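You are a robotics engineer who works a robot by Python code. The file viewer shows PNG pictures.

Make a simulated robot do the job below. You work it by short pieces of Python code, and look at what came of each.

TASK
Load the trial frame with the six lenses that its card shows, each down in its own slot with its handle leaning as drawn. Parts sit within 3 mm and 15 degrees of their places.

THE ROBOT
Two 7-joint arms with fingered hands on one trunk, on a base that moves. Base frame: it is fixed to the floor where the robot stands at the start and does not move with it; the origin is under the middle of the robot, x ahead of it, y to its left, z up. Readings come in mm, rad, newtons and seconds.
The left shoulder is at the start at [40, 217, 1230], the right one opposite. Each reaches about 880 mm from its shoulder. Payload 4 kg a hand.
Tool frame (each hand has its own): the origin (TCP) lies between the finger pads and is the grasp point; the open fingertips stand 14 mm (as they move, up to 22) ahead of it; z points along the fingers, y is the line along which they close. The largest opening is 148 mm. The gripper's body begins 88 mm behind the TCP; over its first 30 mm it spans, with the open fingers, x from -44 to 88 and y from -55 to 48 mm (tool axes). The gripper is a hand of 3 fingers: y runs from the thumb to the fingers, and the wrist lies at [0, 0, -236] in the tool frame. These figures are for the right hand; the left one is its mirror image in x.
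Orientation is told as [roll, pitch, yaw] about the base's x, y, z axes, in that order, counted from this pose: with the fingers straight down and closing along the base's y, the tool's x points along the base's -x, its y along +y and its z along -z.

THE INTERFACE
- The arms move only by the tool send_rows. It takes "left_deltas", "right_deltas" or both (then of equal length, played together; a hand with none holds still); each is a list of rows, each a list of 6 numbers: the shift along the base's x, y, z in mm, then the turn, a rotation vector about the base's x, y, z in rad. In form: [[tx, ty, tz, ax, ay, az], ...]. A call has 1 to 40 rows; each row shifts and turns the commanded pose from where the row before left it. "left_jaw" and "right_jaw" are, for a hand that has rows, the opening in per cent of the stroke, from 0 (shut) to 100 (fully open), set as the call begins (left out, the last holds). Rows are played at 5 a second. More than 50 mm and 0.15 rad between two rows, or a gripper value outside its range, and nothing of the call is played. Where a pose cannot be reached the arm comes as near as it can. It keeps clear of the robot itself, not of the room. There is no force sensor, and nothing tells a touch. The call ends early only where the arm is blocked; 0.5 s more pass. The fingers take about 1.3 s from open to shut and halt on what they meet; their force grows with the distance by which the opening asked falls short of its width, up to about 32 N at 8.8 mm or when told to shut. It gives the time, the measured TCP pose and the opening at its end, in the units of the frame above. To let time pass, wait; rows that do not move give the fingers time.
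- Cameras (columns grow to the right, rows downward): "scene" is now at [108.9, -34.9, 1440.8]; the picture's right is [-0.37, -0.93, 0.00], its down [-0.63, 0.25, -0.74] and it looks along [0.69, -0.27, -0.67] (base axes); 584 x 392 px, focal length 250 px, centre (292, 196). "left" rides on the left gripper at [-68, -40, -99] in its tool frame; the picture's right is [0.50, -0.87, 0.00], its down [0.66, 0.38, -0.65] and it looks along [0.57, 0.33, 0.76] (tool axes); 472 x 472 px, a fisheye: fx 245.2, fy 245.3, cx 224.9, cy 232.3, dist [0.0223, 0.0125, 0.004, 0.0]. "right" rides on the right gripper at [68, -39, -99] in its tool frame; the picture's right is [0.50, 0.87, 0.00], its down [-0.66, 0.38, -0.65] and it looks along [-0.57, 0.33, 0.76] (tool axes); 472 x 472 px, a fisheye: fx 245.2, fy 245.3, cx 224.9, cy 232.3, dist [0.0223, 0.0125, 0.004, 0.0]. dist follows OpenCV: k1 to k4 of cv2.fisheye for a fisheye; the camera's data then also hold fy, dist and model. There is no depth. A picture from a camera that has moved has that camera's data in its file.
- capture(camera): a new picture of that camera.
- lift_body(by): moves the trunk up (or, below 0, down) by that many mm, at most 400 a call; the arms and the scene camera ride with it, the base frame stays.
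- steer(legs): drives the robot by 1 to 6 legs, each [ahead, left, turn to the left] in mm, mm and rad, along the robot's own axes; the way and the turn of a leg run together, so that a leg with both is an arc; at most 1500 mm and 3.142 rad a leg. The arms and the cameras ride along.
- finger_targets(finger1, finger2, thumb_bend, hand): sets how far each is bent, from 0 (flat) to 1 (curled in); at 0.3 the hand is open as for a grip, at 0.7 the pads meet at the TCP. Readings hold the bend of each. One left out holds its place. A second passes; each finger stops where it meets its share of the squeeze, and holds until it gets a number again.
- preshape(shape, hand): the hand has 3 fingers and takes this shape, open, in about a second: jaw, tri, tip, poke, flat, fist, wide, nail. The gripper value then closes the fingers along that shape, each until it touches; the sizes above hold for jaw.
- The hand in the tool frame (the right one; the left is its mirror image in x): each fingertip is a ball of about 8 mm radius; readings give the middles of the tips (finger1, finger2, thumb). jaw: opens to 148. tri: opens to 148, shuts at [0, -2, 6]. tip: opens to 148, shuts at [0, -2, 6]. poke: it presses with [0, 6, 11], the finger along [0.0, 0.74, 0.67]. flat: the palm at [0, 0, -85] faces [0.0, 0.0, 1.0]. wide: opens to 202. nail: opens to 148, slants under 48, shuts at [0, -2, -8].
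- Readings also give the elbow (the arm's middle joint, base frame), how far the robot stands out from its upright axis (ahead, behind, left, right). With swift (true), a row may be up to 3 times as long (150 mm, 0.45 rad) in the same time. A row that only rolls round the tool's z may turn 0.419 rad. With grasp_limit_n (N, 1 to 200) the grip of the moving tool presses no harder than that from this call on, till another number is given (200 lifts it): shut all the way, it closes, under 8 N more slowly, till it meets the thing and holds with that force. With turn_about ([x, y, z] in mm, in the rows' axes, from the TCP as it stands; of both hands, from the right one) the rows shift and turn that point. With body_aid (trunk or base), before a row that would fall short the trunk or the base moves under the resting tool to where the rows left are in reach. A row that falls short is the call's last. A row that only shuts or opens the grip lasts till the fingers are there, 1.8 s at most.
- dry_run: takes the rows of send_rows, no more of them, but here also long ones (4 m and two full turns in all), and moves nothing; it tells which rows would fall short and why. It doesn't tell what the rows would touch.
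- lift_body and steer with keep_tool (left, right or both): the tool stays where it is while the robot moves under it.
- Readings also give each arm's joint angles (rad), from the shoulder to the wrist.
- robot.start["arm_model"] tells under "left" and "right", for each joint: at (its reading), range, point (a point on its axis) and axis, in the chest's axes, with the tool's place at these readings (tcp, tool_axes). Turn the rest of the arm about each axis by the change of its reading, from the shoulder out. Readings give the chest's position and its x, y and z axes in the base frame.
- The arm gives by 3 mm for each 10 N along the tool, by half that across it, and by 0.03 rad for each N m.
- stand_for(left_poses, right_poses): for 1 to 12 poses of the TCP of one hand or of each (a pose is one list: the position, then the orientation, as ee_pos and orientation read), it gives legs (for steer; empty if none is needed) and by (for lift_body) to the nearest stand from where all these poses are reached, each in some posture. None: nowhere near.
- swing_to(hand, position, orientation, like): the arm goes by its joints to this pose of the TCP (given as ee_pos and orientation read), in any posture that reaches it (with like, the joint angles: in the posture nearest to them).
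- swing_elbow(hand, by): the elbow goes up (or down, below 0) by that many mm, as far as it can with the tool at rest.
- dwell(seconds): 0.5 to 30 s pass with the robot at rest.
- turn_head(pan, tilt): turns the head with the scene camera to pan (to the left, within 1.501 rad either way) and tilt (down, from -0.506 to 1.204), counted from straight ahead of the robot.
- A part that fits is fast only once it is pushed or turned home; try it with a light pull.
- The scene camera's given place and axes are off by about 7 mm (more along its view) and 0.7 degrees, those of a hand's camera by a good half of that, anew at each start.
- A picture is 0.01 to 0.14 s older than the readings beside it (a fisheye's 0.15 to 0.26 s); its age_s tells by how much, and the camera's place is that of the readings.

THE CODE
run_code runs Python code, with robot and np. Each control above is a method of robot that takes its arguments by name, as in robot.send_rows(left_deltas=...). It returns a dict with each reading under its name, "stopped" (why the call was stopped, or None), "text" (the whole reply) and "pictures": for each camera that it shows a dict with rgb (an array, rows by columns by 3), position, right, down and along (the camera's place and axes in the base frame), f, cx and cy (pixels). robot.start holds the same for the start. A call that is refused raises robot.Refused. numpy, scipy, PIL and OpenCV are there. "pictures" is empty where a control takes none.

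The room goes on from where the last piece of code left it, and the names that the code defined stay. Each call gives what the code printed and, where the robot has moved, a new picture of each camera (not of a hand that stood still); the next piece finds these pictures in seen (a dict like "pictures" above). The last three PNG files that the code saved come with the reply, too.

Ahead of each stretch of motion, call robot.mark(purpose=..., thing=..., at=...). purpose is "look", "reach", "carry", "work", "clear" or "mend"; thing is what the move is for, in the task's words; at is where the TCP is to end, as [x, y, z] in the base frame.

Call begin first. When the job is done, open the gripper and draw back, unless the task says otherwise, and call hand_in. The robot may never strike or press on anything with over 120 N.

Request:
begin()

```text
The code runs in /workdir/runs/start0.
t: 0.0
left_ee_pos: [451.4, 28.7, 1235.7]
left_orientation: [0.002, 0.001, 0.0]
left_finger_gap: 148.2
left_shape: jaw
left_bend: [0.3, 0.3, 0.3]
left_fingertips: [[-70.4, 40.7, 6.6], [70.6, 41.2, 6.3], [0.4, -81.7, 5.7]]
left_joint angles: [2.089, 0.271, -1.532, 1.529, -1.845, 2.187, -1.025]
left_elbow: [351.7, 282.5, 1410.4]
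right_ee_pos: [377.5, -334.0, 1229.5]
right_orientation: [0.003, -0.003, -0.001]
right_finger_gap: 147.9
right_shape: jaw
right_bend: [0.3, 0.3, 0.3]
right_fingertips: [[71.4, 40.7, 6.2], [-70.5, 41.0, 6.0], [-0.1, -81.8, 6.5]]
right_joint angles: [-0.302, 2.271, 0.62, 1.916, -1.466, 1.854, 1.644]
right_elbow: [138.5, -487.9, 1459.3]
trunk travel left (down, up): [-400.0, 106.0]
robot x, y, heading: [0.9, 1.7, 0.001]
stands out: [546.0, 276.0, 345.0, 568.0]
chest position: [4.2, -0.6, 1230.2]
chest axes: [[1.0, 0.0, -0.0039], [0.0, 1.0, 0.0013], [0.0039, -0.0013, 1.0]]
head pan, tilt: [-0.377, 0.735]
at 0 s; pictures: scene, right, left
```

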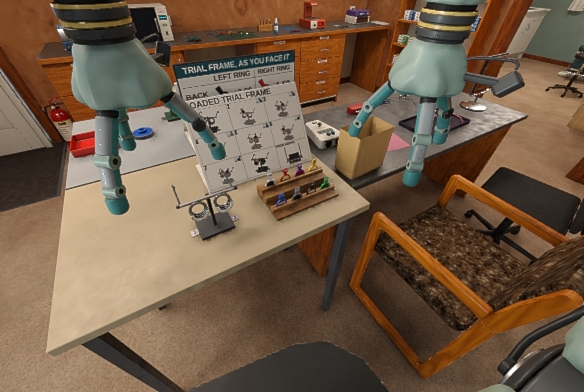

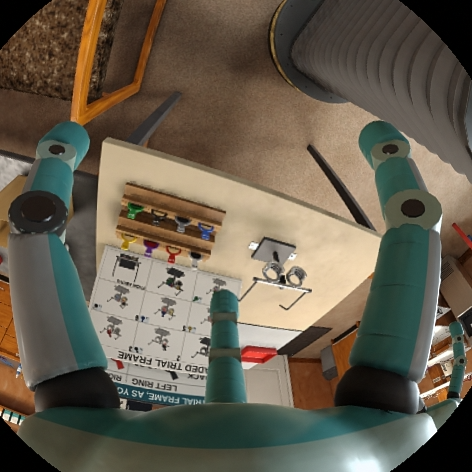

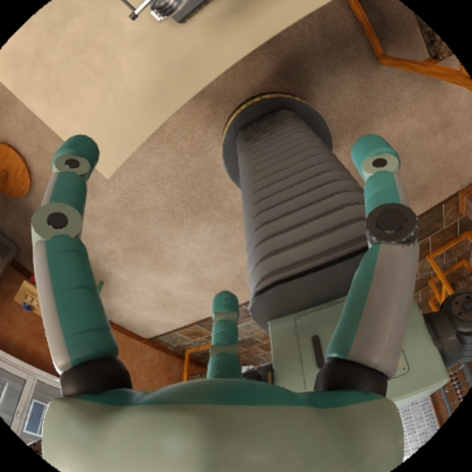

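```python
from PIL import Image
import cv2, json
print(robot.start.keys())
for k,v in robot.start['pictures'].items():
    print(k,{a:(b if a!='rgb' else b.shape) for a,b in v.items()})
def crop(p,box,s,name):
    rgb=p['rgb'] if isinstance(p,dict) else p
    im=Image.fromarray(rgb).crop(box)
    im=im.resize((int(im.width*s),int(im.height*s)),Image.BICUBIC)
    im.save(name)
P=robot.start['pictures']
crop(P['scene'],(150,40,370,250),5,'a.png')
crop(P['right'],(80,170,330,420),4,'b.png')
print(robot.start['arm_model'])
print(robot.start['text'])
```

```text
dict_keys(['stopped', 'text', 't', 'left_ee_pos', 'left_orientation', 'left_finger_gap', 'left_shape', 'left_bend', 'left_fingertips', 'left_joint angles', 'left_elbow', 'right_ee_pos', 'right_orientation', 'right_finger_gap', 'right_shape', 'right_bend', 'right_fingertips', 'right_joint angles', 'right_elbow', 'trunk travel left (down, up)', 'robot x, y, heading', 'stands out', 'chest position', 'chest axes', 'head pan, tilt', 'pictures', 'arm_model'])
scene {'position': array([ 108.9,  -34.9, 1440.8]), 'right': array([-3.685e-01, -9.296e-01,  2.000e-04]), 'down': array([-0.6264,  0.2482, -0.739 ]), 'along': array([ 0.6869, -0.2725, -0.6737]), 'f': 249.8, 'cx': 292.0, 'cy': 196.0, 'age_s': 0.03, 'rgb': (392, 584, 3)}
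right {'position': array([ 308.8, -373.3, 1329.8]), 'right': array([-4.985e-01,  8.670e-01,  6.000e-04]), 'down': array([0.6547, 0.376 , 0.6558]), 'along': array([ 0.5683,  0.3273, -0.755 ]), 'f': 245.2, 'cx': 224.9, 'cy': 232.3, 'fy': 245.3, 'dist': array([0.0223, 0.0125, 0.004 , 0.    ]), 'model': 'fisheye', 'age_s': 0.181, 'rgb': (472, 472, 3)}
left {'position': array([ 519.6,  -12.4, 1335.7]), 'right': array([-5.009e-01, -8.655e-01,  8.000e-04]), 'down': array([-0.6547,  0.3794,  0.6538]), 'along': array([-0.5661,  0.3269, -0.7567]), 'f': 245.2, 'cx': 224.9, 'cy': 232.3, 'fy': 245.3, 'dist': array([0.0223, 0.0125, 0.004 , 0.    ]), 'model': 'fisheye', 'age_s': 0.175, 'rgb': (472, 472, 3)}
{'left': {'at': [2.08846, 0.27018, -1.5324, 1.52856, -1.84429, 2.18777, -1.02503], 'range': [[-1.15192, 2.96706], [-0.40143, 2.56563], [-2.56563, 2.56563], [0.03491, 2.51327], [-2.86234, 2.86234], [-2.86234, 2.86234], [-3.00197, 3.00197]], 'point': [[35.2, 148.0, 0.8], [35.2, 218.2, 0.7], [126.8, 247.5, 53.2], [346.8, 287.0, 180.9], [393.6, 211.7, 211.8], [440.3, 32.1, 247.2], [440.7, 32.0, 192.2]], 'axis': [[0.0, -1.0, 0.0013], [-0.4982, 0.0012, 0.8671], [-0.8356, -0.2675, -0.4798], [0.5067, -0.0381, -0.8613], [-0.2472, 0.9507, -0.1875], [0.4464, 0.7411, 0.5014], [-0.0067, 0.0023, 1.0]], 'slides': [False, False, False, False, False, False, False], 'tcp': [441.9, 31.6, 11.5], 'tool_axes': [[-1.0, 0.0005, -0.0067], [0.0005, 1.0, -0.0023], [0.0067, -0.0023, -1.0]]}, 'right': {'at': [-0.30229, 2.27032, 0.61977, 1.9169, -1.46608, 1.85267, 1.64393], 'range': [[-1.15192, 2.96706], [-0.40143, 2.56563], [-2.56563, 2.56563], [0.03491, 2.51327], [-2.86234, 2.86234], [-2.86234, 2.86234], [-3.00197, 3.00197]], 'point': [[35.2, -144.8, 1.2], [35.2, -214.9, 1.2], [56.0, -298.7, 68.8], [131.7, -482.8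, 231.9], [216.6, -446.3, 248.1], [365.9, -330.8, 241.5], [366.4, -330.9, 186.5]], 'axis': [[0.0, -1.0, 0.0013], [-0.9558, 0.0004, 0.2939], [0.1892, -0.7643, 0.6164], [-0.3721, 0.5252, 0.7654], [0.7906, 0.6113, -0.0351], [-0.0571, 0.8632, -0.5017], [0.009, -0.0011, -1.0]], 'slides': [False, False, False, False, False, False, False], 'tcp': [368.0, -331.1, 5.8], 'tool_axes': [[-1.0, 0.0019, -0.009], [0.0019, 1.0, -0.0011], [0.009, -0.0011, -1.0]]}}
t: 0.0
left_ee_pos: [451.4, 28.7, 1235.7]
left_orientation: [0.002, 0.001, 0.0]
left_finger_gap: 148.2
left_shape: jaw
left_bend: [0.3, 0.3, 0.3]
left_fingertips: [[-70.4, 40.7, 6.6], [70.6, 41.2, 6.3], [0.4, -81.7, 5.7]]
left_joint angles: [2.089, 0.271, -1.532, 1.529, -1.845, 2.187, -1.025]
left_elbow: [351.7, 282.5, 1410.4]
right_ee_pos: [377.5, -334.0, 1229.5]
right_orientation: [0.003, -0.003, -0.001]
right_finger_gap: 147.9
right_shape: jaw
right_bend: [0.3, 0.3, 0.3]
right_fingertips: [[71.4, 40.7, 6.2], [-70.5, 41.0, 6.0], [-0.1, -81.8, 6.5]]
right_joint angles: [-0.302, 2.271, 0.62, 1.916, -1.466, 1.854, 1.644]
right_elbow: [138.5, -487.9, 1459.3]
trunk travel left (down, up): [-400.0, 106.0]
robot x, y, heading: [0.9, 1.7, 0.001]
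stands out: [546.0, 276.0, 345.0, 568.0]
chest position: [4.2, -0.6, 1230.2]
chest axes: [[1.0, 0.0, -0.0039], [0.0, 1.0, 0.0013], [0.0039, -0.0013, 1.0]]
head pan, tilt: [-0.377, 0.735]
at 0 s; pictures: a.png, b.png
```

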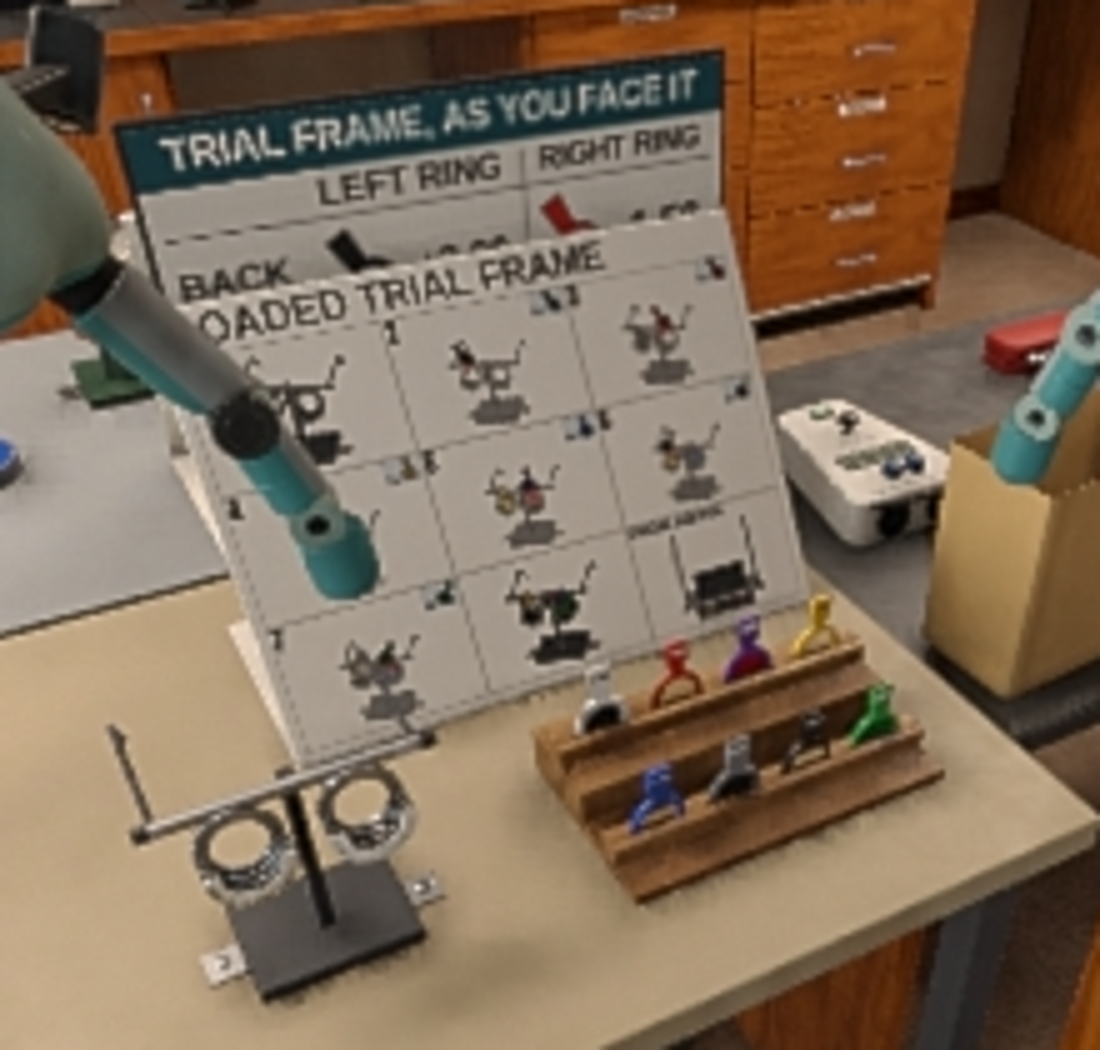

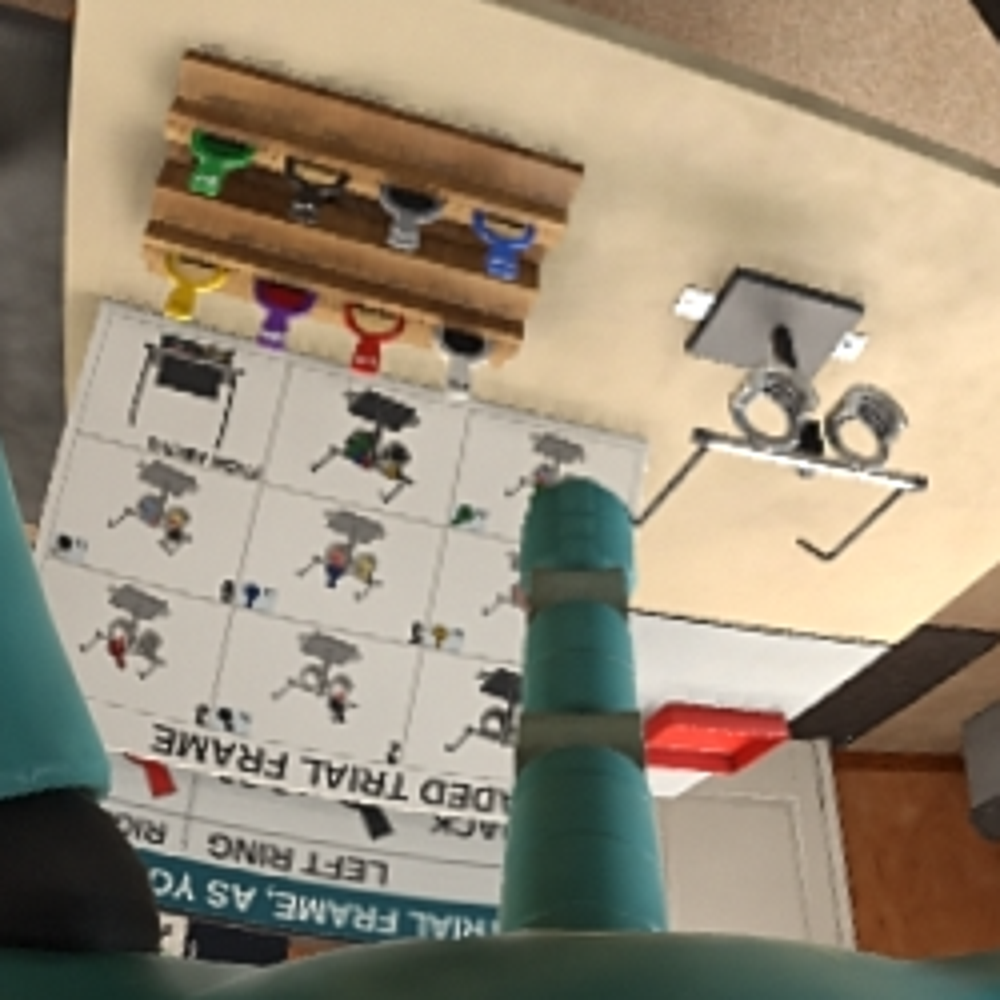

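```python
def ray(p,uv):
    u,v=uv
    if p.get('model')=='fisheye':
        K=np.array([[p['f'],0,p['cx']],[0,p['fy'],p['cy']],[0,0,1]])
        x=(u-p['cx'])/p['f']; y=(v-p['cy'])/p['fy']
        rd=np.hypot(x,y); th=rd; k=p['dist']
        for _ in range(20):
            f=th*(1+k[0]*th**2+k[1]*th**4+k[2]*th**6+k[3]*th**8)-rd
            th-=f/(1+3*k[0]*th**2+5*k[1]*th**4+7*k[2]*th**6)
        s=np.sin(th)/max(rd,1e-9)
        d=np.array([x*s,y*s,np.cos(th)])
    else:
        d=np.array([(u-p['cx'])/p['f'],(v-p['cy'])/p['f'],1.]); d/=np.linalg.norm(d)
    return np.array(p['position'],float), d[0]*np.array(p['right'])+d[1]*np.array(p['down'])+d[2]*np.array(p['along'])
def proj(p,X):
    X=np.atleast_2d(np.array(X,float))-p['position']
    c=np.stack([X@p['right'],X@p['down'],X@p['along']],1)
    if p.get('model')=='fisheye':
        r=np.hypot(c[:,0],c[:,1]); th=np.arctan2(r,c[:,2]); k=p['dist']
        rd=th*(1+k[0]*th**2+k[1]*th**4+k[2]*th**6+k[3]*th**8)
        return np.stack([p['cx']+p['f']*rd*c[:,0]/np.maximum(r,1e-9),p['cy']+p['fy']*rd*c[:,1]/np.maximum(r,1e-9)],1)
    return np.stack([p['cx']+p['f']*c[:,0]/c[:,2],p['cy']+p['f']*c[:,1]/c[:,2]],1)
def tri(obs):
    A=np.zeros((3,3));b=np.zeros(3);R=[]
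    for p,uv in obs:
        o,d=ray(p,uv);d=d/np.linalg.norm(d);M=np.eye(3)-np.outer(d,d);A+=M;b+=M@o;R.append((o,M))
    X=np.linalg.solve(A,b)
    return X.round(1),[round(float(np.linalg.norm(M@(X-o))),1) for o,M in R]
def onz(p,uv,z):
    o,d=ray(p,uv);return (o+d*(z-o[2])/d[2]).round(1)
S=P['scene'];Rr=P['right']
sa=lambda x,y:(150+x/5-.5,40+y/5-.5)
rb=lambda x,y:(80+x/4-.5,170+y/4-.5)
pts={'rack FL':((640,900),(583,166)),'rack FR':((943,772),(187,52)),'blue':((658,768),(500,275)),'green':((880,688),(204,193)),'white':((597,668),(457,395)),'yellow':((822,597),(180,317)),'red':((678,643),(367,370)),
'barL':((138,835),(922,483)),'barR':((428,738),(702,436)),'base FL':((265,1000),(862,308)),'base FR':((425,936),(738,269)),'ringL':((243,843),(864,432)),'ringR':((365,803),(770,410)),
'sheet BL':((303,768),(648,440)),'sheet BR':((815,610),(107,300)),'redhandle':((552,200),(163,793)),'blackhandle':((338,236),(380,836)),'screwL':((224,962),(849,346)),'screwR':((423,888),(693,302))}
for k,(a,b) in pts.items(): print(k,tri([(S,sa(*a)),(Rr,rb(*b))]))
print('table corner',tri([(S,(370,206)),(Rr,(104,138))]))
crop(P['scene'],(0,0,584,392),2,'a.png')
crop(P['right'],(0,0,472,472),2,'b.png')
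```

```text
rack FL (array([ 622.2, -192.7,  843.5]), [6.8, 6.8])
rack FR (array([ 671.2, -442.1,  831.6]), [5.8, 5.8])
blue (array([ 668.5, -221.8,  911.2]), [4.1, 4.1])
green (array([ 704.3, -397.9,  901. ]), [2.1, 2.1])
white (array([ 751.4, -208.9,  935.8]), [3.9, 3.9])
yellow (array([ 775.7, -384.8,  934.6]), [2.6, 2.6])
red (array([ 755.2, -267.5,  938.5]), [3.4, 3.4])
barL (array([641.8,  71.2, 980.3]), [6.2, 6.2])
barR (array([669.6, -85.1, 976.9]), [4.9, 4.9])
base FL (array([627.3,  40.1, 845.9]), [6.1, 6.1])
base FR (array([644.4, -58.3, 842.3]), [6.4, 6.4])
ringL (array([640.9,  23.9, 956.6]), [7.2, 7.2])
ringR (array([653.5, -42.9, 953.4]), [6.0, 6.0])
sheet BL (array([834.6,  -9.6, 840.3]), [6.4, 6.4])
sheet BR (array([ 909.7, -447. ,  826.8]), [1.6, 1.6])
redhandle (array([1080.8, -289.3, 1127.7]), [1.5, 1.5])
blackhandle (array([1051. , -124.7, 1129.8]), [2.8, 2.8])
screwL (array([664.3,  59.3, 845.6]), [7.5, 7.5])
screwR (array([687.9, -65.7, 839.2]), [6.5, 6.5])
table corner (array([ 595.9, -534.1,  806.9]), [5.3, 5.3])
at 0 s; pictures: a.png, b.png
```

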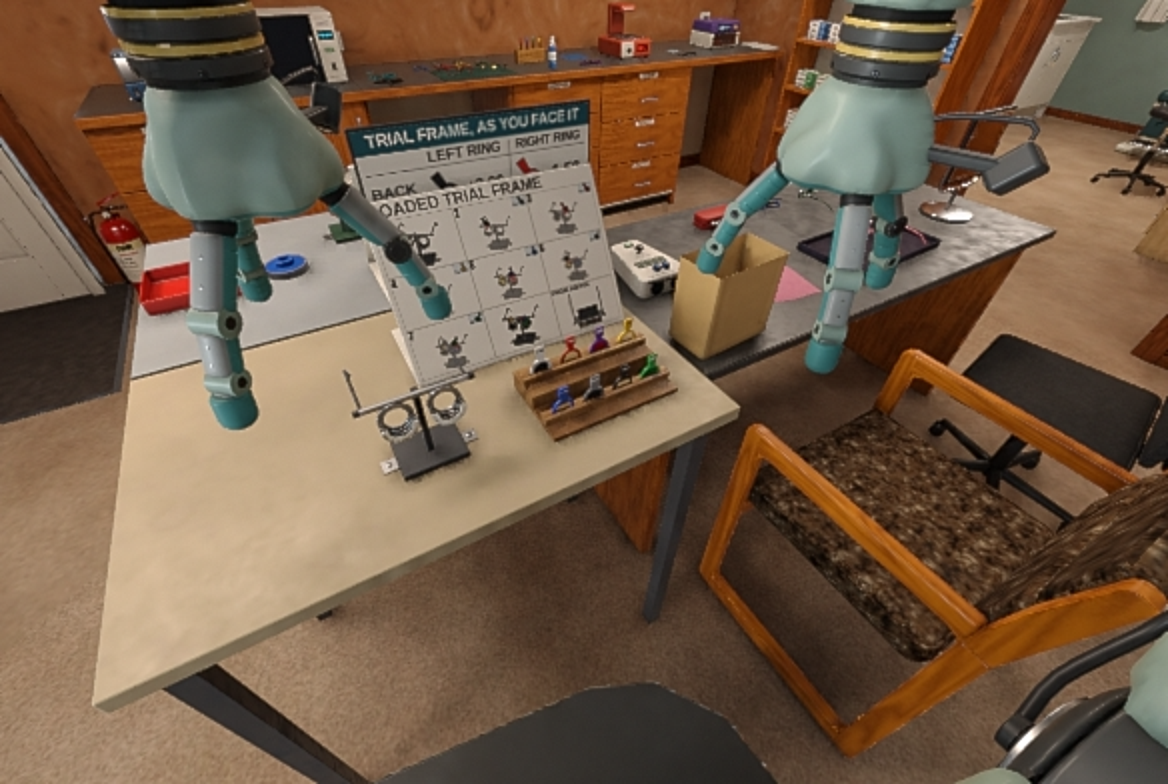

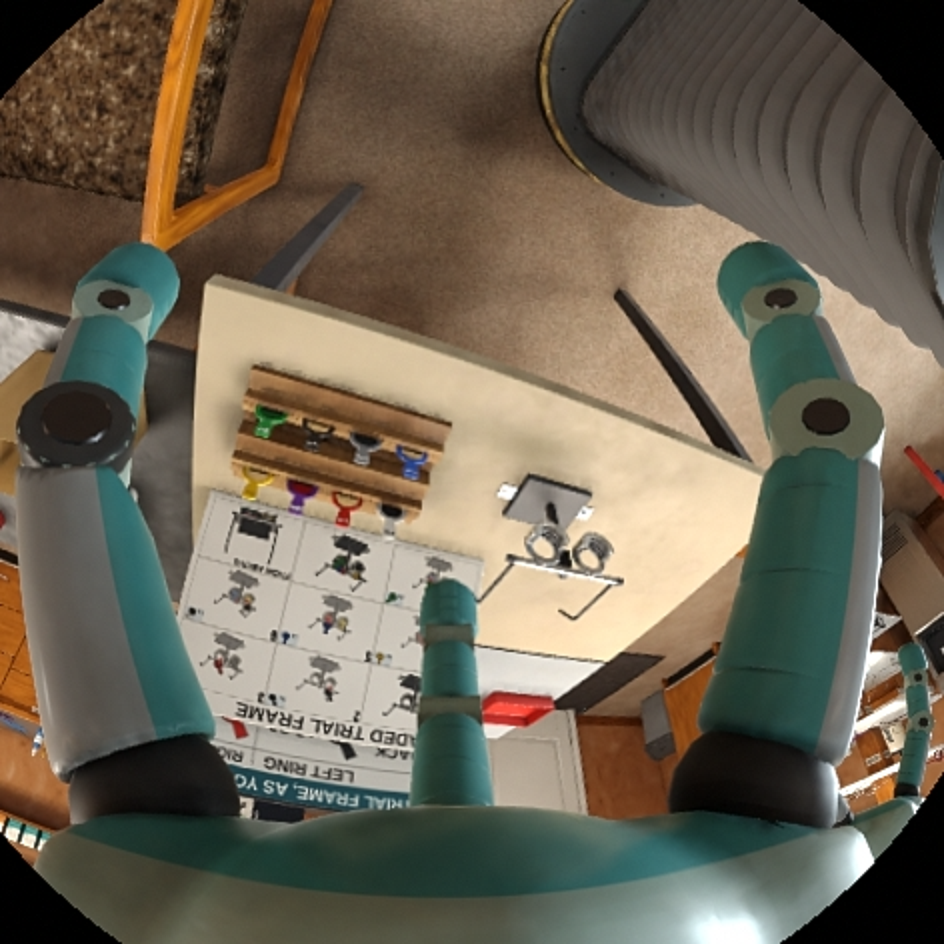

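```python
a=np.radians(10.5)
U=np.array([np.cos(a),np.sin(a),0]);V=np.array([-np.sin(a),np.cos(a),0]);Z=np.array([0,0,1.])
uv=lambda X:np.round([X@U,X@V,X[2]],1)
pts={'E':((598,255),(157,742)),'D':((258,320),(462,797)),'LEFT L':((320,190),(385,876)),'RING G':((495,166),(212,845)),'TRIAL T':((167,155),(505,925)),'R right':((545,155),(160,830)),'sheet top mid':((520,243),(195,782))}
for k,(p,q) in pts.items():
    X,e=tri([(S,sa(*p)),(Rr,rb(*q))]);print(k,X,uv(X),e)
for k,q in {'tblFL':(48,351),'tblFR':(369,204),'tblBL':(66,189),'tblB':(196,156),'tblF':(200,277)}.items(): X=onz(S,q,828);print(k,X,uv(X))
for k,q in {'chair':(352,283),'chair2':(425,376),'leg':(326,310),'base':(325,342)}.items(): X=onz(S,q,0);print(k,X,uv(X))
for k,q in {'cardTL':(173,65),'cardTR':(294,50),'sheetTR':(294,81)}.items():
    o,d=ray(S,q)
    for u in (940,980,1010,1040): X=o+d*(u-o@U)/(d@U);print(k,uv(X))
for k,q in {'b1':(272,50),'b2':(290,82),'b3':(340,103)}.items():
    for z in (0,150,300): print(k,onz(Rr,q,z))
crop(S,(160,40,320,200),7,'a.png')
```

```text
E [1026.6 -307.  1104.3] [ 953.5 -488.9 1104.3] [0.3, 0.3]
D [1050.9  -58.2 1081.8] [1022.7 -248.7 1081.8] [1.0, 1.0]
LEFT L [1048.8 -118.4 1161.6] [1009.7 -307.5 1161.6] [2.9, 2.9]
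RING G [1072.7 -246.7 1159. ] [1009.8 -438.1 1159. ] [0.9, 0.9]
TRIAL T [1030.  -27. 1194.] [1007.8 -214.3 1194. ] [6.9, 6.9]
R right [1079.4 -286.3 1158.4] [1009.2 -478.2 1158.4] [3.0, 3.0]
sheet top mid [1091.4 -264.4 1102.6] [1024.9 -458.9 1102.6] [5.0, 5.0]
tblFL [465.1 392.3 828. ] [528.8 301.  828. ]
tblFR [ 595.1 -519.2  828. ] [ 490.5 -619.   828. ]
tblBL [1082.6  492.   828. ] [1154.1  286.5  828. ]
tblB [1133.6   14.8  828. ] [1117.3 -192.   828. ]
tblF [524.5  66.  828. ] [527.7 -30.7 828. ]
chair [ 697.3 -668.4    0. ] [ 563.8 -784.3    0. ]
chair2 [ 155.9 -738.     0. ] [  18.8 -754.1    0. ]
leg [ 609.  -442.2    0. ] [ 518.2 -545.8    0. ]
base [ 463.5 -361.     0. ] [ 390.  -439.4    0. ]
cardTL [ 940.  -180.6 1236.9]
cardTL [ 980.  -186.6 1227.2]
cardTL [1010.  -191.2 1219.9]
cardTL [1040.  -195.7 1212.6]
cardTR [ 940.  -589.6 1228.3]
cardTR [ 980.  -615.1 1218.2]
cardTR [1010.  -634.2 1210.6]
cardTR [1040.  -653.4 1203. ]
sheetTR [ 940.  -590.3 1124.3]
sheetTR [ 980.  -615.8 1109.2]
sheetTR [1010.  -635.  1097.9]
sheetTR [1040.  -654.1 1086.5]
b1 [ 166.4 -187.3    0. ]
b1 [ 182.5 -208.3  150. ]
b1 [ 198.6 -229.2  300. ]
b2 [253.  -17.2   0. ]
b2 [259.3 -57.4 150. ]
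b2 [265.6 -97.5 300. ]
b3 [175. 283.   0.]
b3 [190.1 209.  150. ]
b3 [205.2 135.  300. ]
at 0 s; pictures: a.png
```

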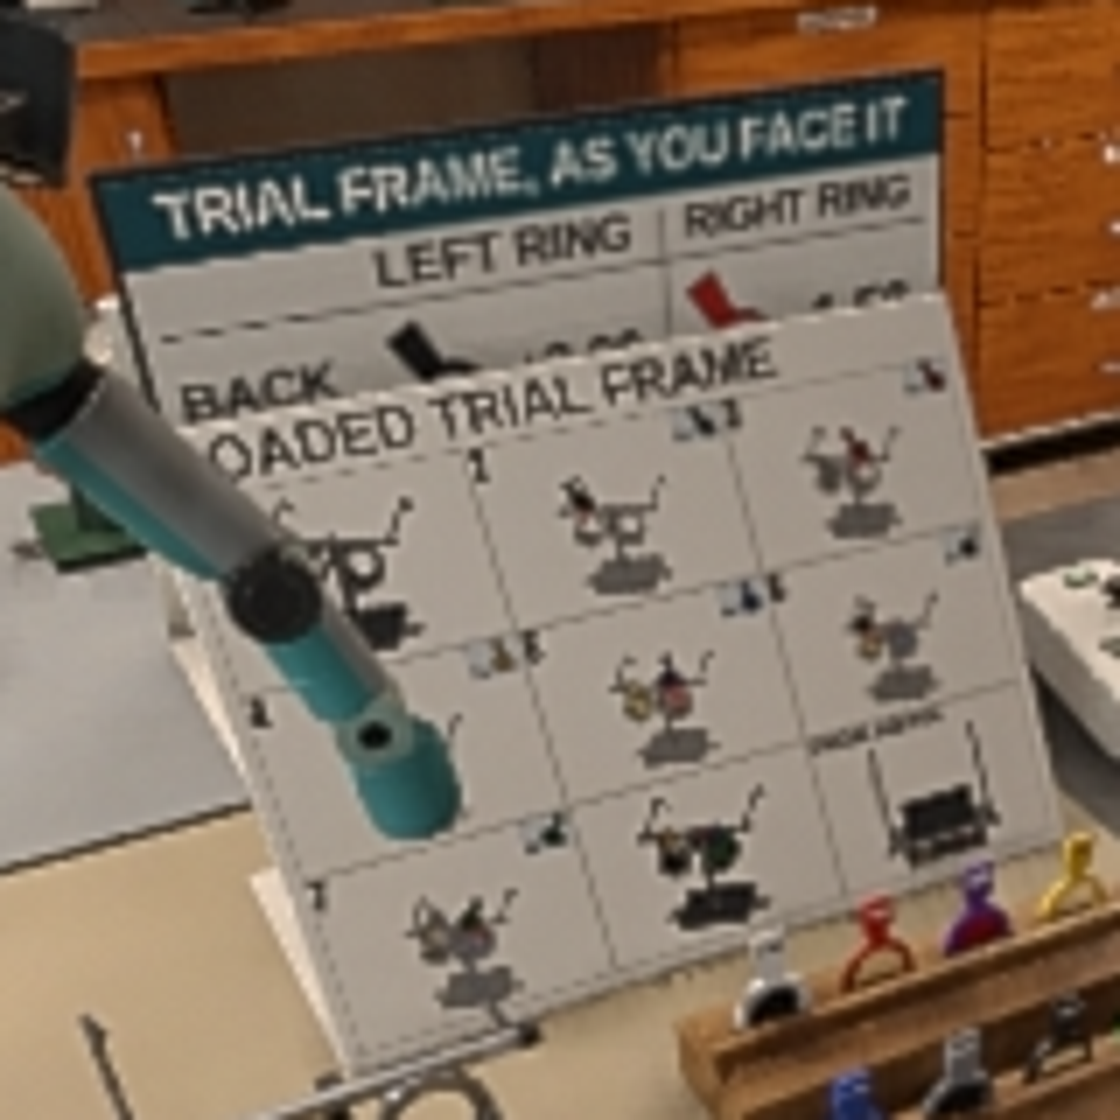

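```python
from scipy.spatial.transform import Rotation as Rot
R0=np.diag([-1.,1,-1])
def o2R(o): return Rot.from_euler('xyz',o).as_matrix()@R0
def R2o(R): return Rot.from_matrix(R@R0.T).as_euler('xyz')
W=lambda u,v,z:u*U+v*V+z*Z
def gR(lean,yaw=100.5):  # lean>0: to the right as faced
    return Rot.from_rotvec(U*np.radians(lean)).as_matrix()@o2R([0,0,np.radians(yaw)])
poses=[list(W(*p))+list(R2o(gR(l))) for p,l in [((615,-345,905),0),((615,-525,905),0),((695,-526,935),0),((695,-348,935),0),((636,-80,990),-35),((636,-190,990),35),((636,-120,990),35),((636,-150,1040),-35)]]
print(robot.stand_for(right_poses=poses))
robot.mark(purpose='reach',thing='lens rack and trial frame',at=list(W(567,-444,1230)))
r=robot.steer(legs=[[199,-92,0.183]])
print(r['text'])
```

```text
{'stopped': None, 'text': 'legs: [[225.0, 0.0, 0.0], [0.0, 0.0, 0.262]]\nby: 100.0', 'legs': [[225.0, 0.0, 0.0], [0.0, 0.0, 0.262]], 'by': 100.0, 'pictures': {}}
t: 2.7
left_ee_pos: [643.6, 37.0, 1236.5]
left_orientation: [0.001, 0.0, 0.183]
left_finger_gap: 148.2
left_shape: jaw
left_bend: [0.3, 0.3, 0.3]
left_fingertips: [[-70.4, 40.7, 6.6], [70.6, 41.2, 6.3], [0.4, -81.7, 5.7]]
left_joint angles: [2.089, 0.272, -1.532, 1.531, -1.843, 2.189, -1.025]
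left_elbow: [501.3, 272.4, 1408.9]
right_ee_pos: [639.0, -333.0, 1230.7]
right_orientation: [0.0, -0.003, 0.179]
right_finger_gap: 147.9
right_shape: jaw
right_bend: [0.3, 0.3, 0.3]
right_fingertips: [[71.4, 40.7, 6.2], [-70.5, 41.0, 6.0], [-0.1, -81.8, 6.5]]
right_joint angles: [-0.3, 2.271, 0.62, 1.916, -1.464, 1.854, 1.642]
right_elbow: [432.4, -524.1, 1460.0]
trunk travel left (down, up): [-400.0, 106.0]
robot x, y, heading: [205.5, -71.3, 0.179]
stands out: [545.0, 276.0, 346.0, 568.0]
chest position: [211.1, -72.9, 1228.8]
chest axes: [[0.9834, 0.1813, -0.003], [-0.1813, 0.9834, 0.001], [0.0031, -0.0005, 1.0]]
head pan, tilt: [-0.377, 0.735]
at 3 s; pictures: scene, right, left
```

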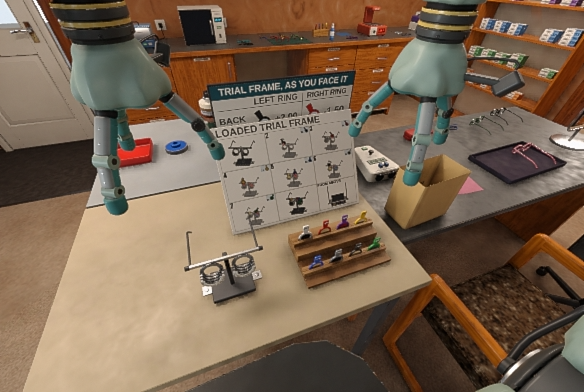

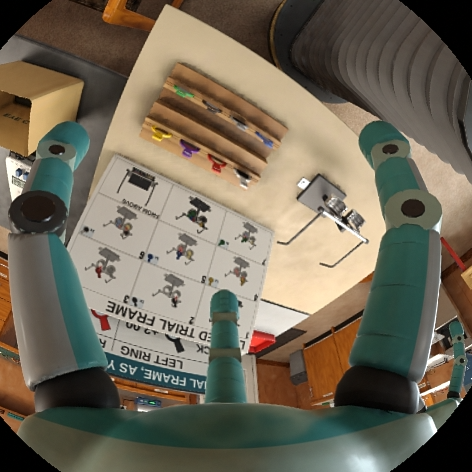

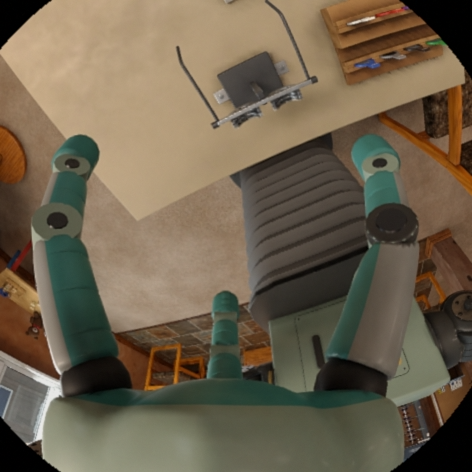

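```python
H={'0':P,'1':dict(seen)}
def virt(p,X,up,size,half,name=None,interp=cv2.INTER_CUBIC):
    # virtual pinhole view of picture p centred on X; half = half width in mm at X
    X=np.array(X,float);o=np.array(p['position'],float);f=X-o;D=np.linalg.norm(f);f/=D
    r=np.cross(f,up);r/=np.linalg.norm(r);d=np.cross(f,r)
    return plane(p,X,r,d,size,half,name,interp)
def plane(p,X,r,d,size,half,name=None,interp=cv2.INTER_CUBIC):
    if np.isscalar(size): size=(size,size)
    s=2*half/size[0]
    gx,gy=np.meshgrid((np.arange(size[0])-size[0]/2)*s,(np.arange(size[1])-size[1]/2)*s)
    Q=np.array(X)+gx.reshape(-1,1)*r+gy.reshape(-1,1)*d
    m=proj(p,Q).reshape(size[1],size[0],2).astype(np.float32)
    im=cv2.remap(np.ascontiguousarray(p['rgb']),m[...,0],m[...,1],interp)
    if name: Image.fromarray(im).save(name)
    return im
crop(seen['scene'],(170,60,410,310),4.5,'a.png')
sd=-(U*155+Z*290);sd/=np.linalg.norm(sd)
plane(seen['right'],W(900,-400,1000),-V,sd,(1200,1000),270,'b.png')
virt(seen['left'],W(650,-134,940),U,900,130,'c.png');
```

```text
at 3 s; pictures: a.png, b.png, c.png
```

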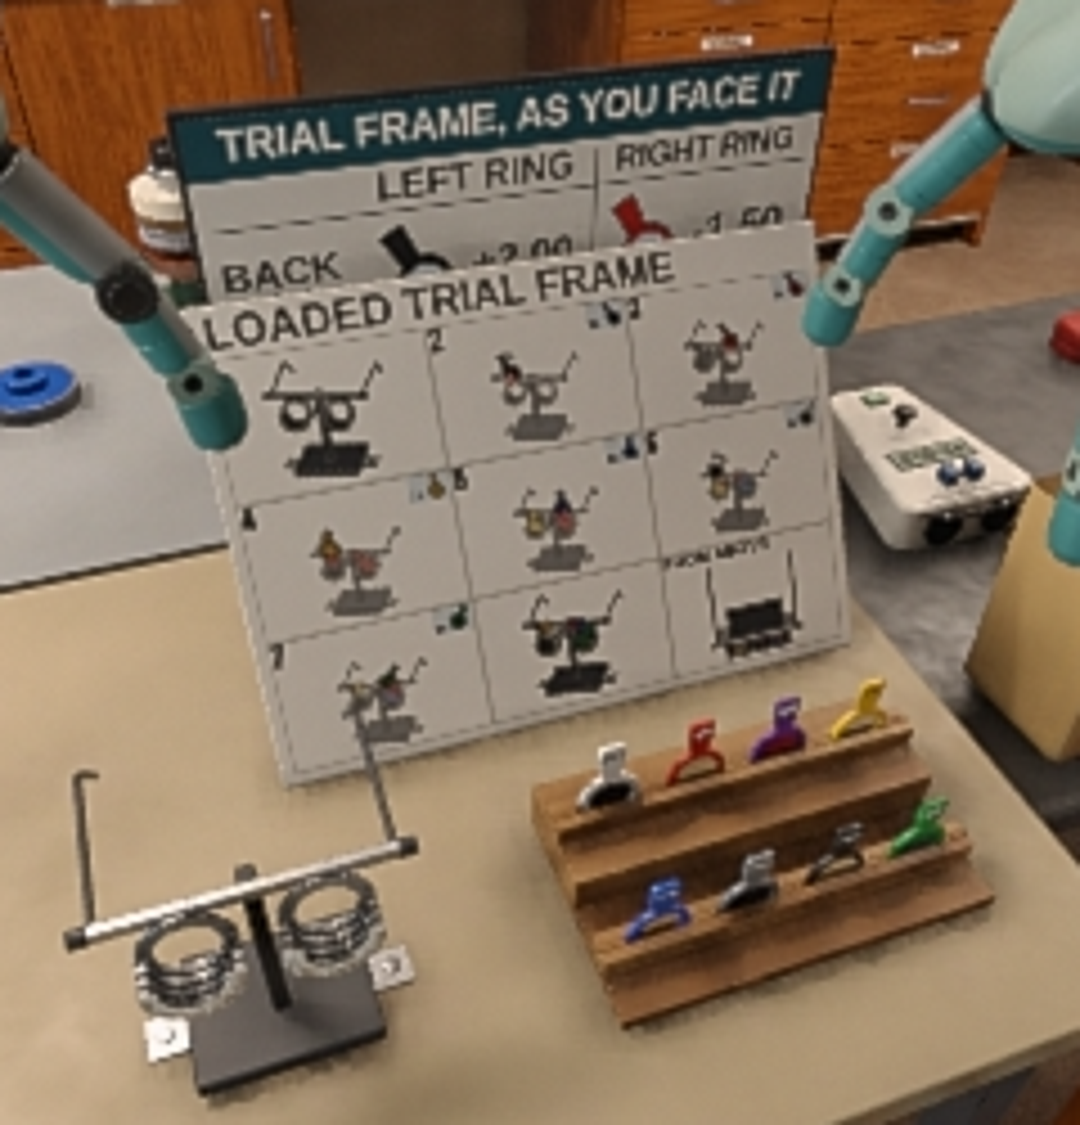

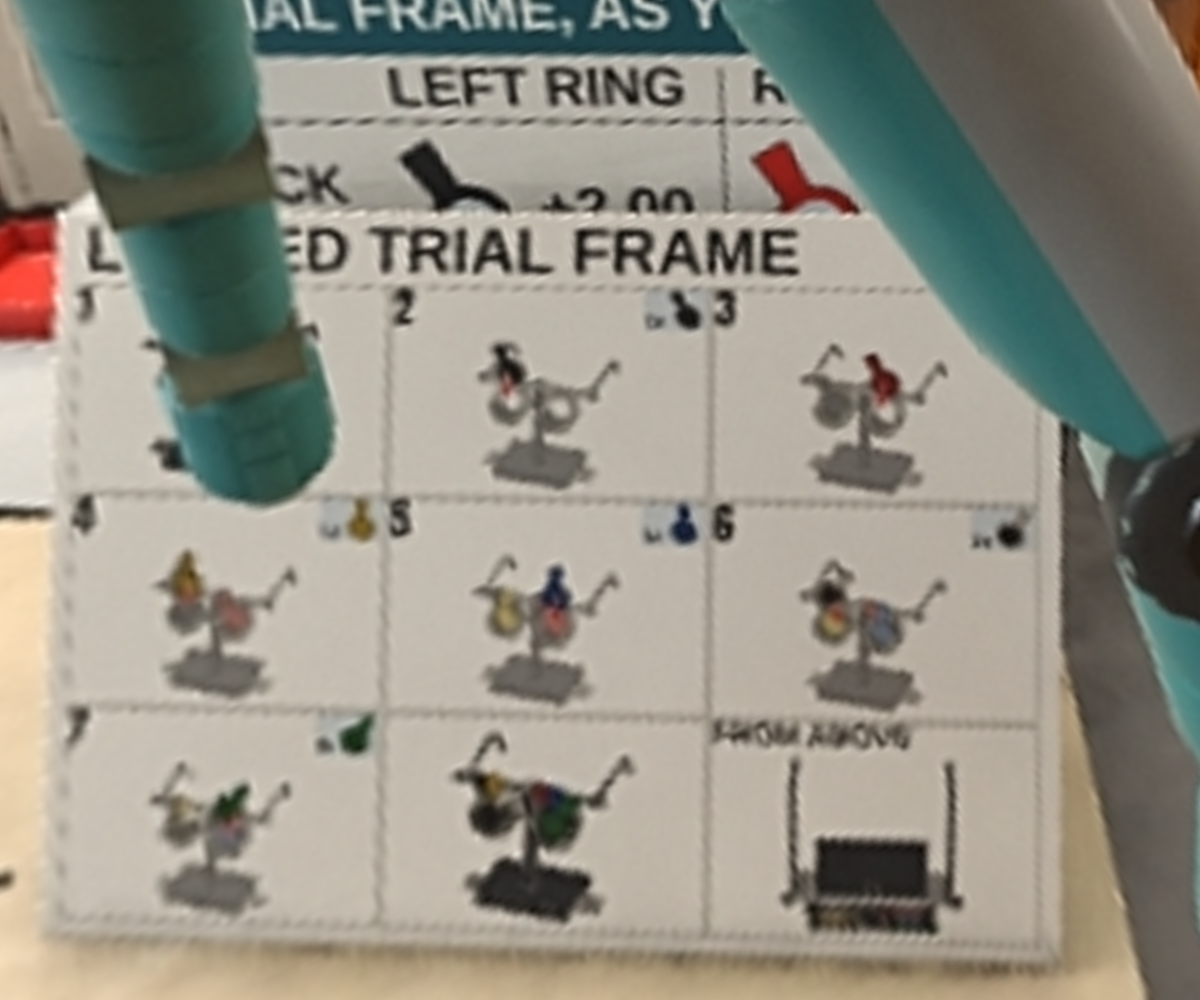

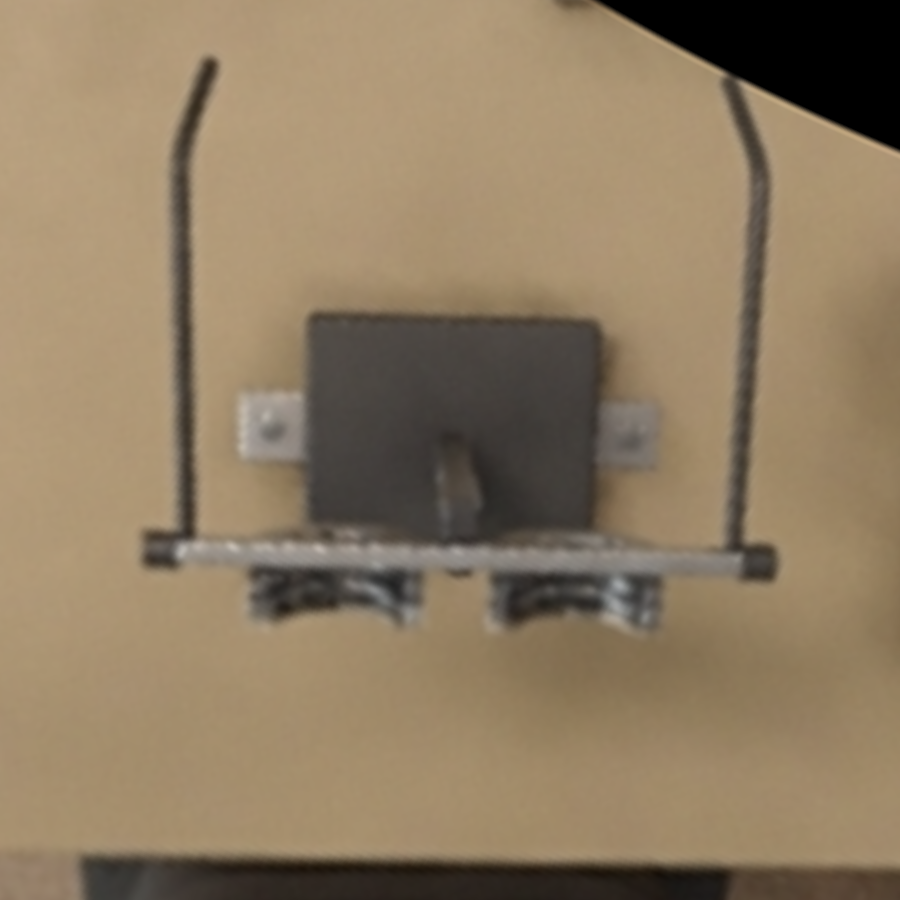

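```python
S1,R1,L1=seen['scene'],seen['right'],seen['left']
crop(R1,(130,50,300,200),6,'a.png')
crop(R1,(270,160,390,280),8,'b.png')
crop(L1,(170,0,460,140),5,'c.png')
```

```text
at 3 s; pictures: a.png, b.png, c.png
```

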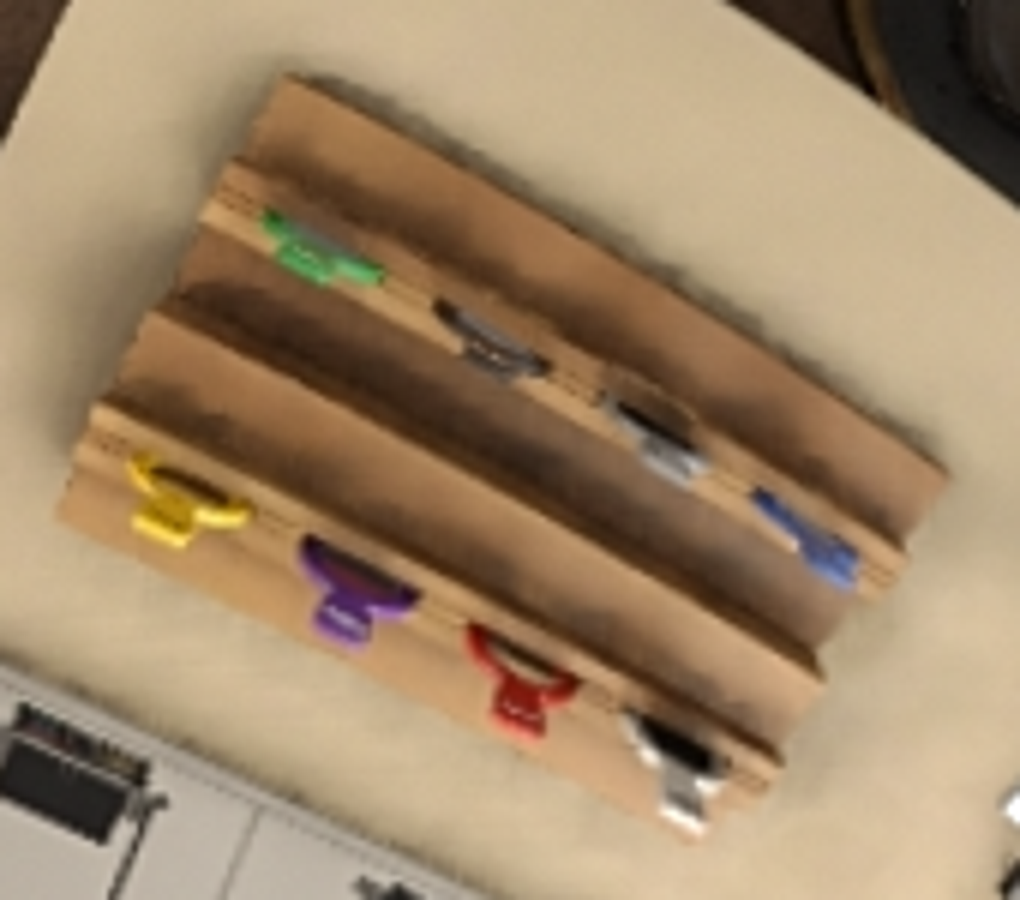

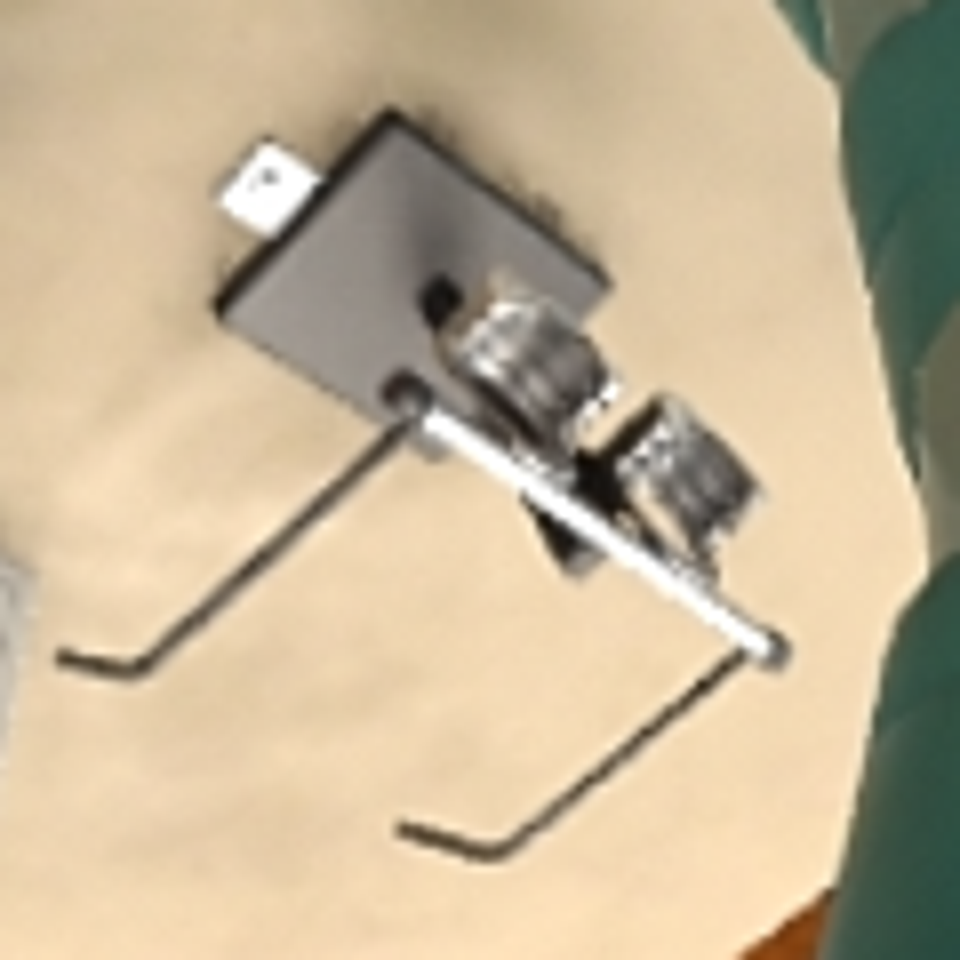

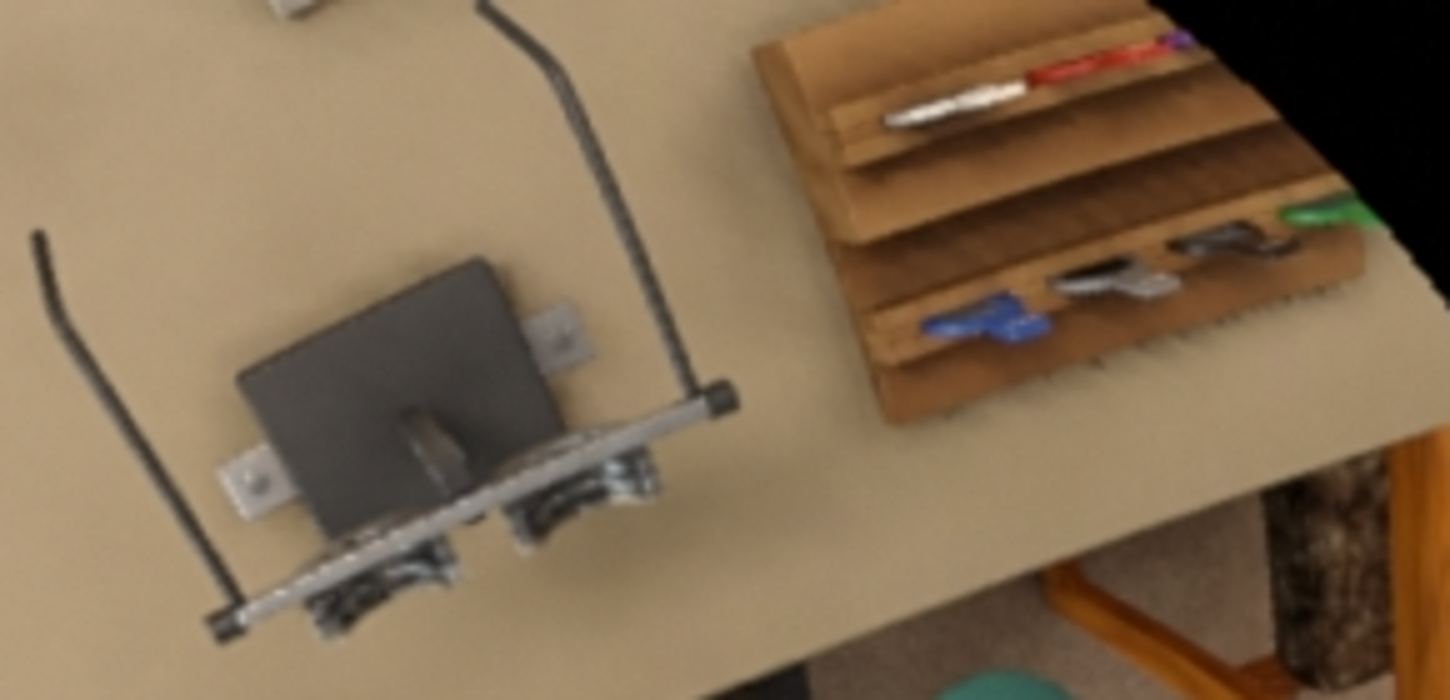

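```python
mk=lambda x0,y0,s:(lambda x,y:(x0+x/s-.5,y0+y/s-.5))
s1=mk(170,60,4.5);ra=mk(130,50,6);rb1=mk(270,160,8);lc=mk(170,0,5)
T={
'barL':[(S1,s1(76,938)),(R1,rb1(775,650)),(L1,lc(225,626)),(Rr,rb(922,483))],
'barR':[(S1,s1(406,846)),(R1,rb1(402,390)),(L1,lc(722,398)),(Rr,rb(702,436))],
'screwL':[(S1,s1(167,1038)),(L1,lc(258,484)),(Rr,rb(849,346))],
'screwR':[(S1,s1(392,966)),(R1,rb1(266,182)),(L1,lc(562,338)),(Rr,rb(693,302))],
'tipL':[(R1,rb1(398,828)),(L1,lc(38,235)),(Rr,rb(798,541))],
'blue':[(S1,s1(666,880)),(R1,ra(832,572)),(L1,lc(1025,333)),(Rr,rb(500,275))],
'grey':[(S1,s1(761,852)),(R1,ra(672,470)),(L1,lc(1158,290)),(Rr,rb(403,247))],
'black':[(S1,s1(850,825)),(R1,ra(487,367)),(L1,lc(1278,248)),(Rr,rb(303,219))],
'green':[(S1,s1(936,799)),(R1,ra(302,272)),(Rr,rb(204,193))],
'white':[(S1,s1(612,746)),(R1,ra(682,822)),(L1,lc(1000,92)),(Rr,rb(457,395))],
'red':[(S1,s1(705,722)),(R1,ra(517,727)),(L1,lc(1142,55)),(Rr,rb(367,370))],
'yellow':[(S1,s1(875,681)),(R1,ra(158,533)),(Rr,rb(180,317))],
'rackFL':[(S1,s1(626,1026)),(R1,ra(950,478)),(L1,lc(888,426)),(Rr,rb(583,166))],
'sheetBL':[(S1,s1(286,786)),(R1,(271,228.5)),(L1,lc(285,18)),(Rr,rb(648,440))],
'sheetBR':[(S1,s1(850,640)),(R1,(116,153)),(Rr,rb(107,300))],
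}
for k,o in T.items():
    X,e=tri(o);X2,e2=tri([q for q in o if q[0] is not S1]);print(k,uv(X),e,'| hands',uv(X2),e2)
def px_plane(X,r,d,size,half,x,y):
    s=2*half/size[0];return np.array(X)+(x-size[0]/2)*s*r+(y-size[1]/2)*s*d
for k,a_,b_ in [('icon6',(800,412),(1010,533)),('icon2',(611,314),(685,316)),('icon7',(458,617),(355,740)),('icon4',(437,487),(360,526))]:
    X,e=tri([(S1,s1(*a_)),(R1,proj(R1,px_plane(W(900,-400,1000),-V,sd,(1200,1000),270,*b_))[0])]);print(k,uv(X),e)
X,e=tri([(S1,s1(181,309)),(R1,proj(R1,px_plane(W(900,-400,1000),-V,sd,(1200,1000),270,62,208))[0])]);print('sheetTL',uv(X),e)
```

```text
barL [631.9 -53.2 985. ] [9.1, 3.6, 4.6, 2.8] | hands [629.6 -56.9 984.7] [1.8, 1.8, 0.1]
barR [ 628.3 -208.9  984. ] [9.8, 3.9, 5.0, 3.1] | hands [ 625.5 -213.3  985.1] [1.4, 1.1, 0.5]
screwL [648. -69. 856.] [10.5, 6.4, 4.8] | hands [645.3 -74.7 855.7] [0.0, 0.0]
screwR [ 643.5 -195.6  854.8] [12.0, 5.0, 5.6, 4.1] | hands [ 640.4 -200.3  856.5] [2.6, 1.9, 0.8]
tipL [756.7 -70.3 951.5] [1.3, 0.8, 1.9] | hands [756.7 -70.3 951.5] [1.3, 0.8, 1.9]
blue [ 597.  -339.5  925.8] [9.6, 5.4, 2.7, 4.4] | hands [ 594.2 -342.6  926.9] [2.4, 1.7, 2.7]
grey [ 594.8 -396.1  926.1] [9.1, 5.1, 2.6, 4.1] | hands [ 592.2 -399.   927.5] [2.6, 1.5, 2.2]
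black [ 594.6 -454.1  924.1] [9.2, 5.4, 2.7, 3.5] | hands [ 592.1 -456.7  926. ] [2.6, 1.4, 2.0]
green [ 596.4 -511.9  918.9] [6.4, 6.2, 4.7] | hands [ 587.1 -512.3  934.7] [0.4, 0.4]
white [ 677.7 -342.   950.6] [9.0, 2.8, 4.2, 4.0] | hands [ 675.1 -345.3  952.4] [1.4, 0.6, 1.1]
red [ 675.2 -398.8  949.5] [7.3, 3.4, 2.8, 2.7] | hands [ 672.9 -401.3  950.6] [1.0, 0.6, 1.2]
yellow [ 675.  -515.1  941.7] [4.9, 5.5, 4.1] | hands [ 663.4 -514.9  956.5] [1.0, 1.0]
rackFL [ 561.7 -303.4  856. ] [9.7, 3.3, 4.5, 4.5] | hands [ 559.2 -306.9  857.8] [2.5, 1.6, 1.5]
sheetBL [ 797.  -167.3  849.3] [14.7, 8.7, 6.2, 2.2] | hands [ 792.5 -172.5  850. ] [4.1, 1.7, 3.7]
sheetBR [ 794.1 -596.7  840.5] [6.5, 7.2, 4.8] | hands [ 772.  -592.2  864.5] [0.1, 0.1]
icon6 [ 900.7 -585.3  984.1] [3.0, 3.0]
icon2 [ 930.8 -439.1 1079.2] [1.1, 1.1]
icon7 [ 841.9 -294.6  921.6] [5.2, 5.2]
icon4 [ 884.5 -297.4 1002.5] [3.2, 3.2]
sheetTL [ 950.1 -166.9 1123.8] [2.2, 2.2]
at 3 s; pictures: none, as the robot has not moved
```

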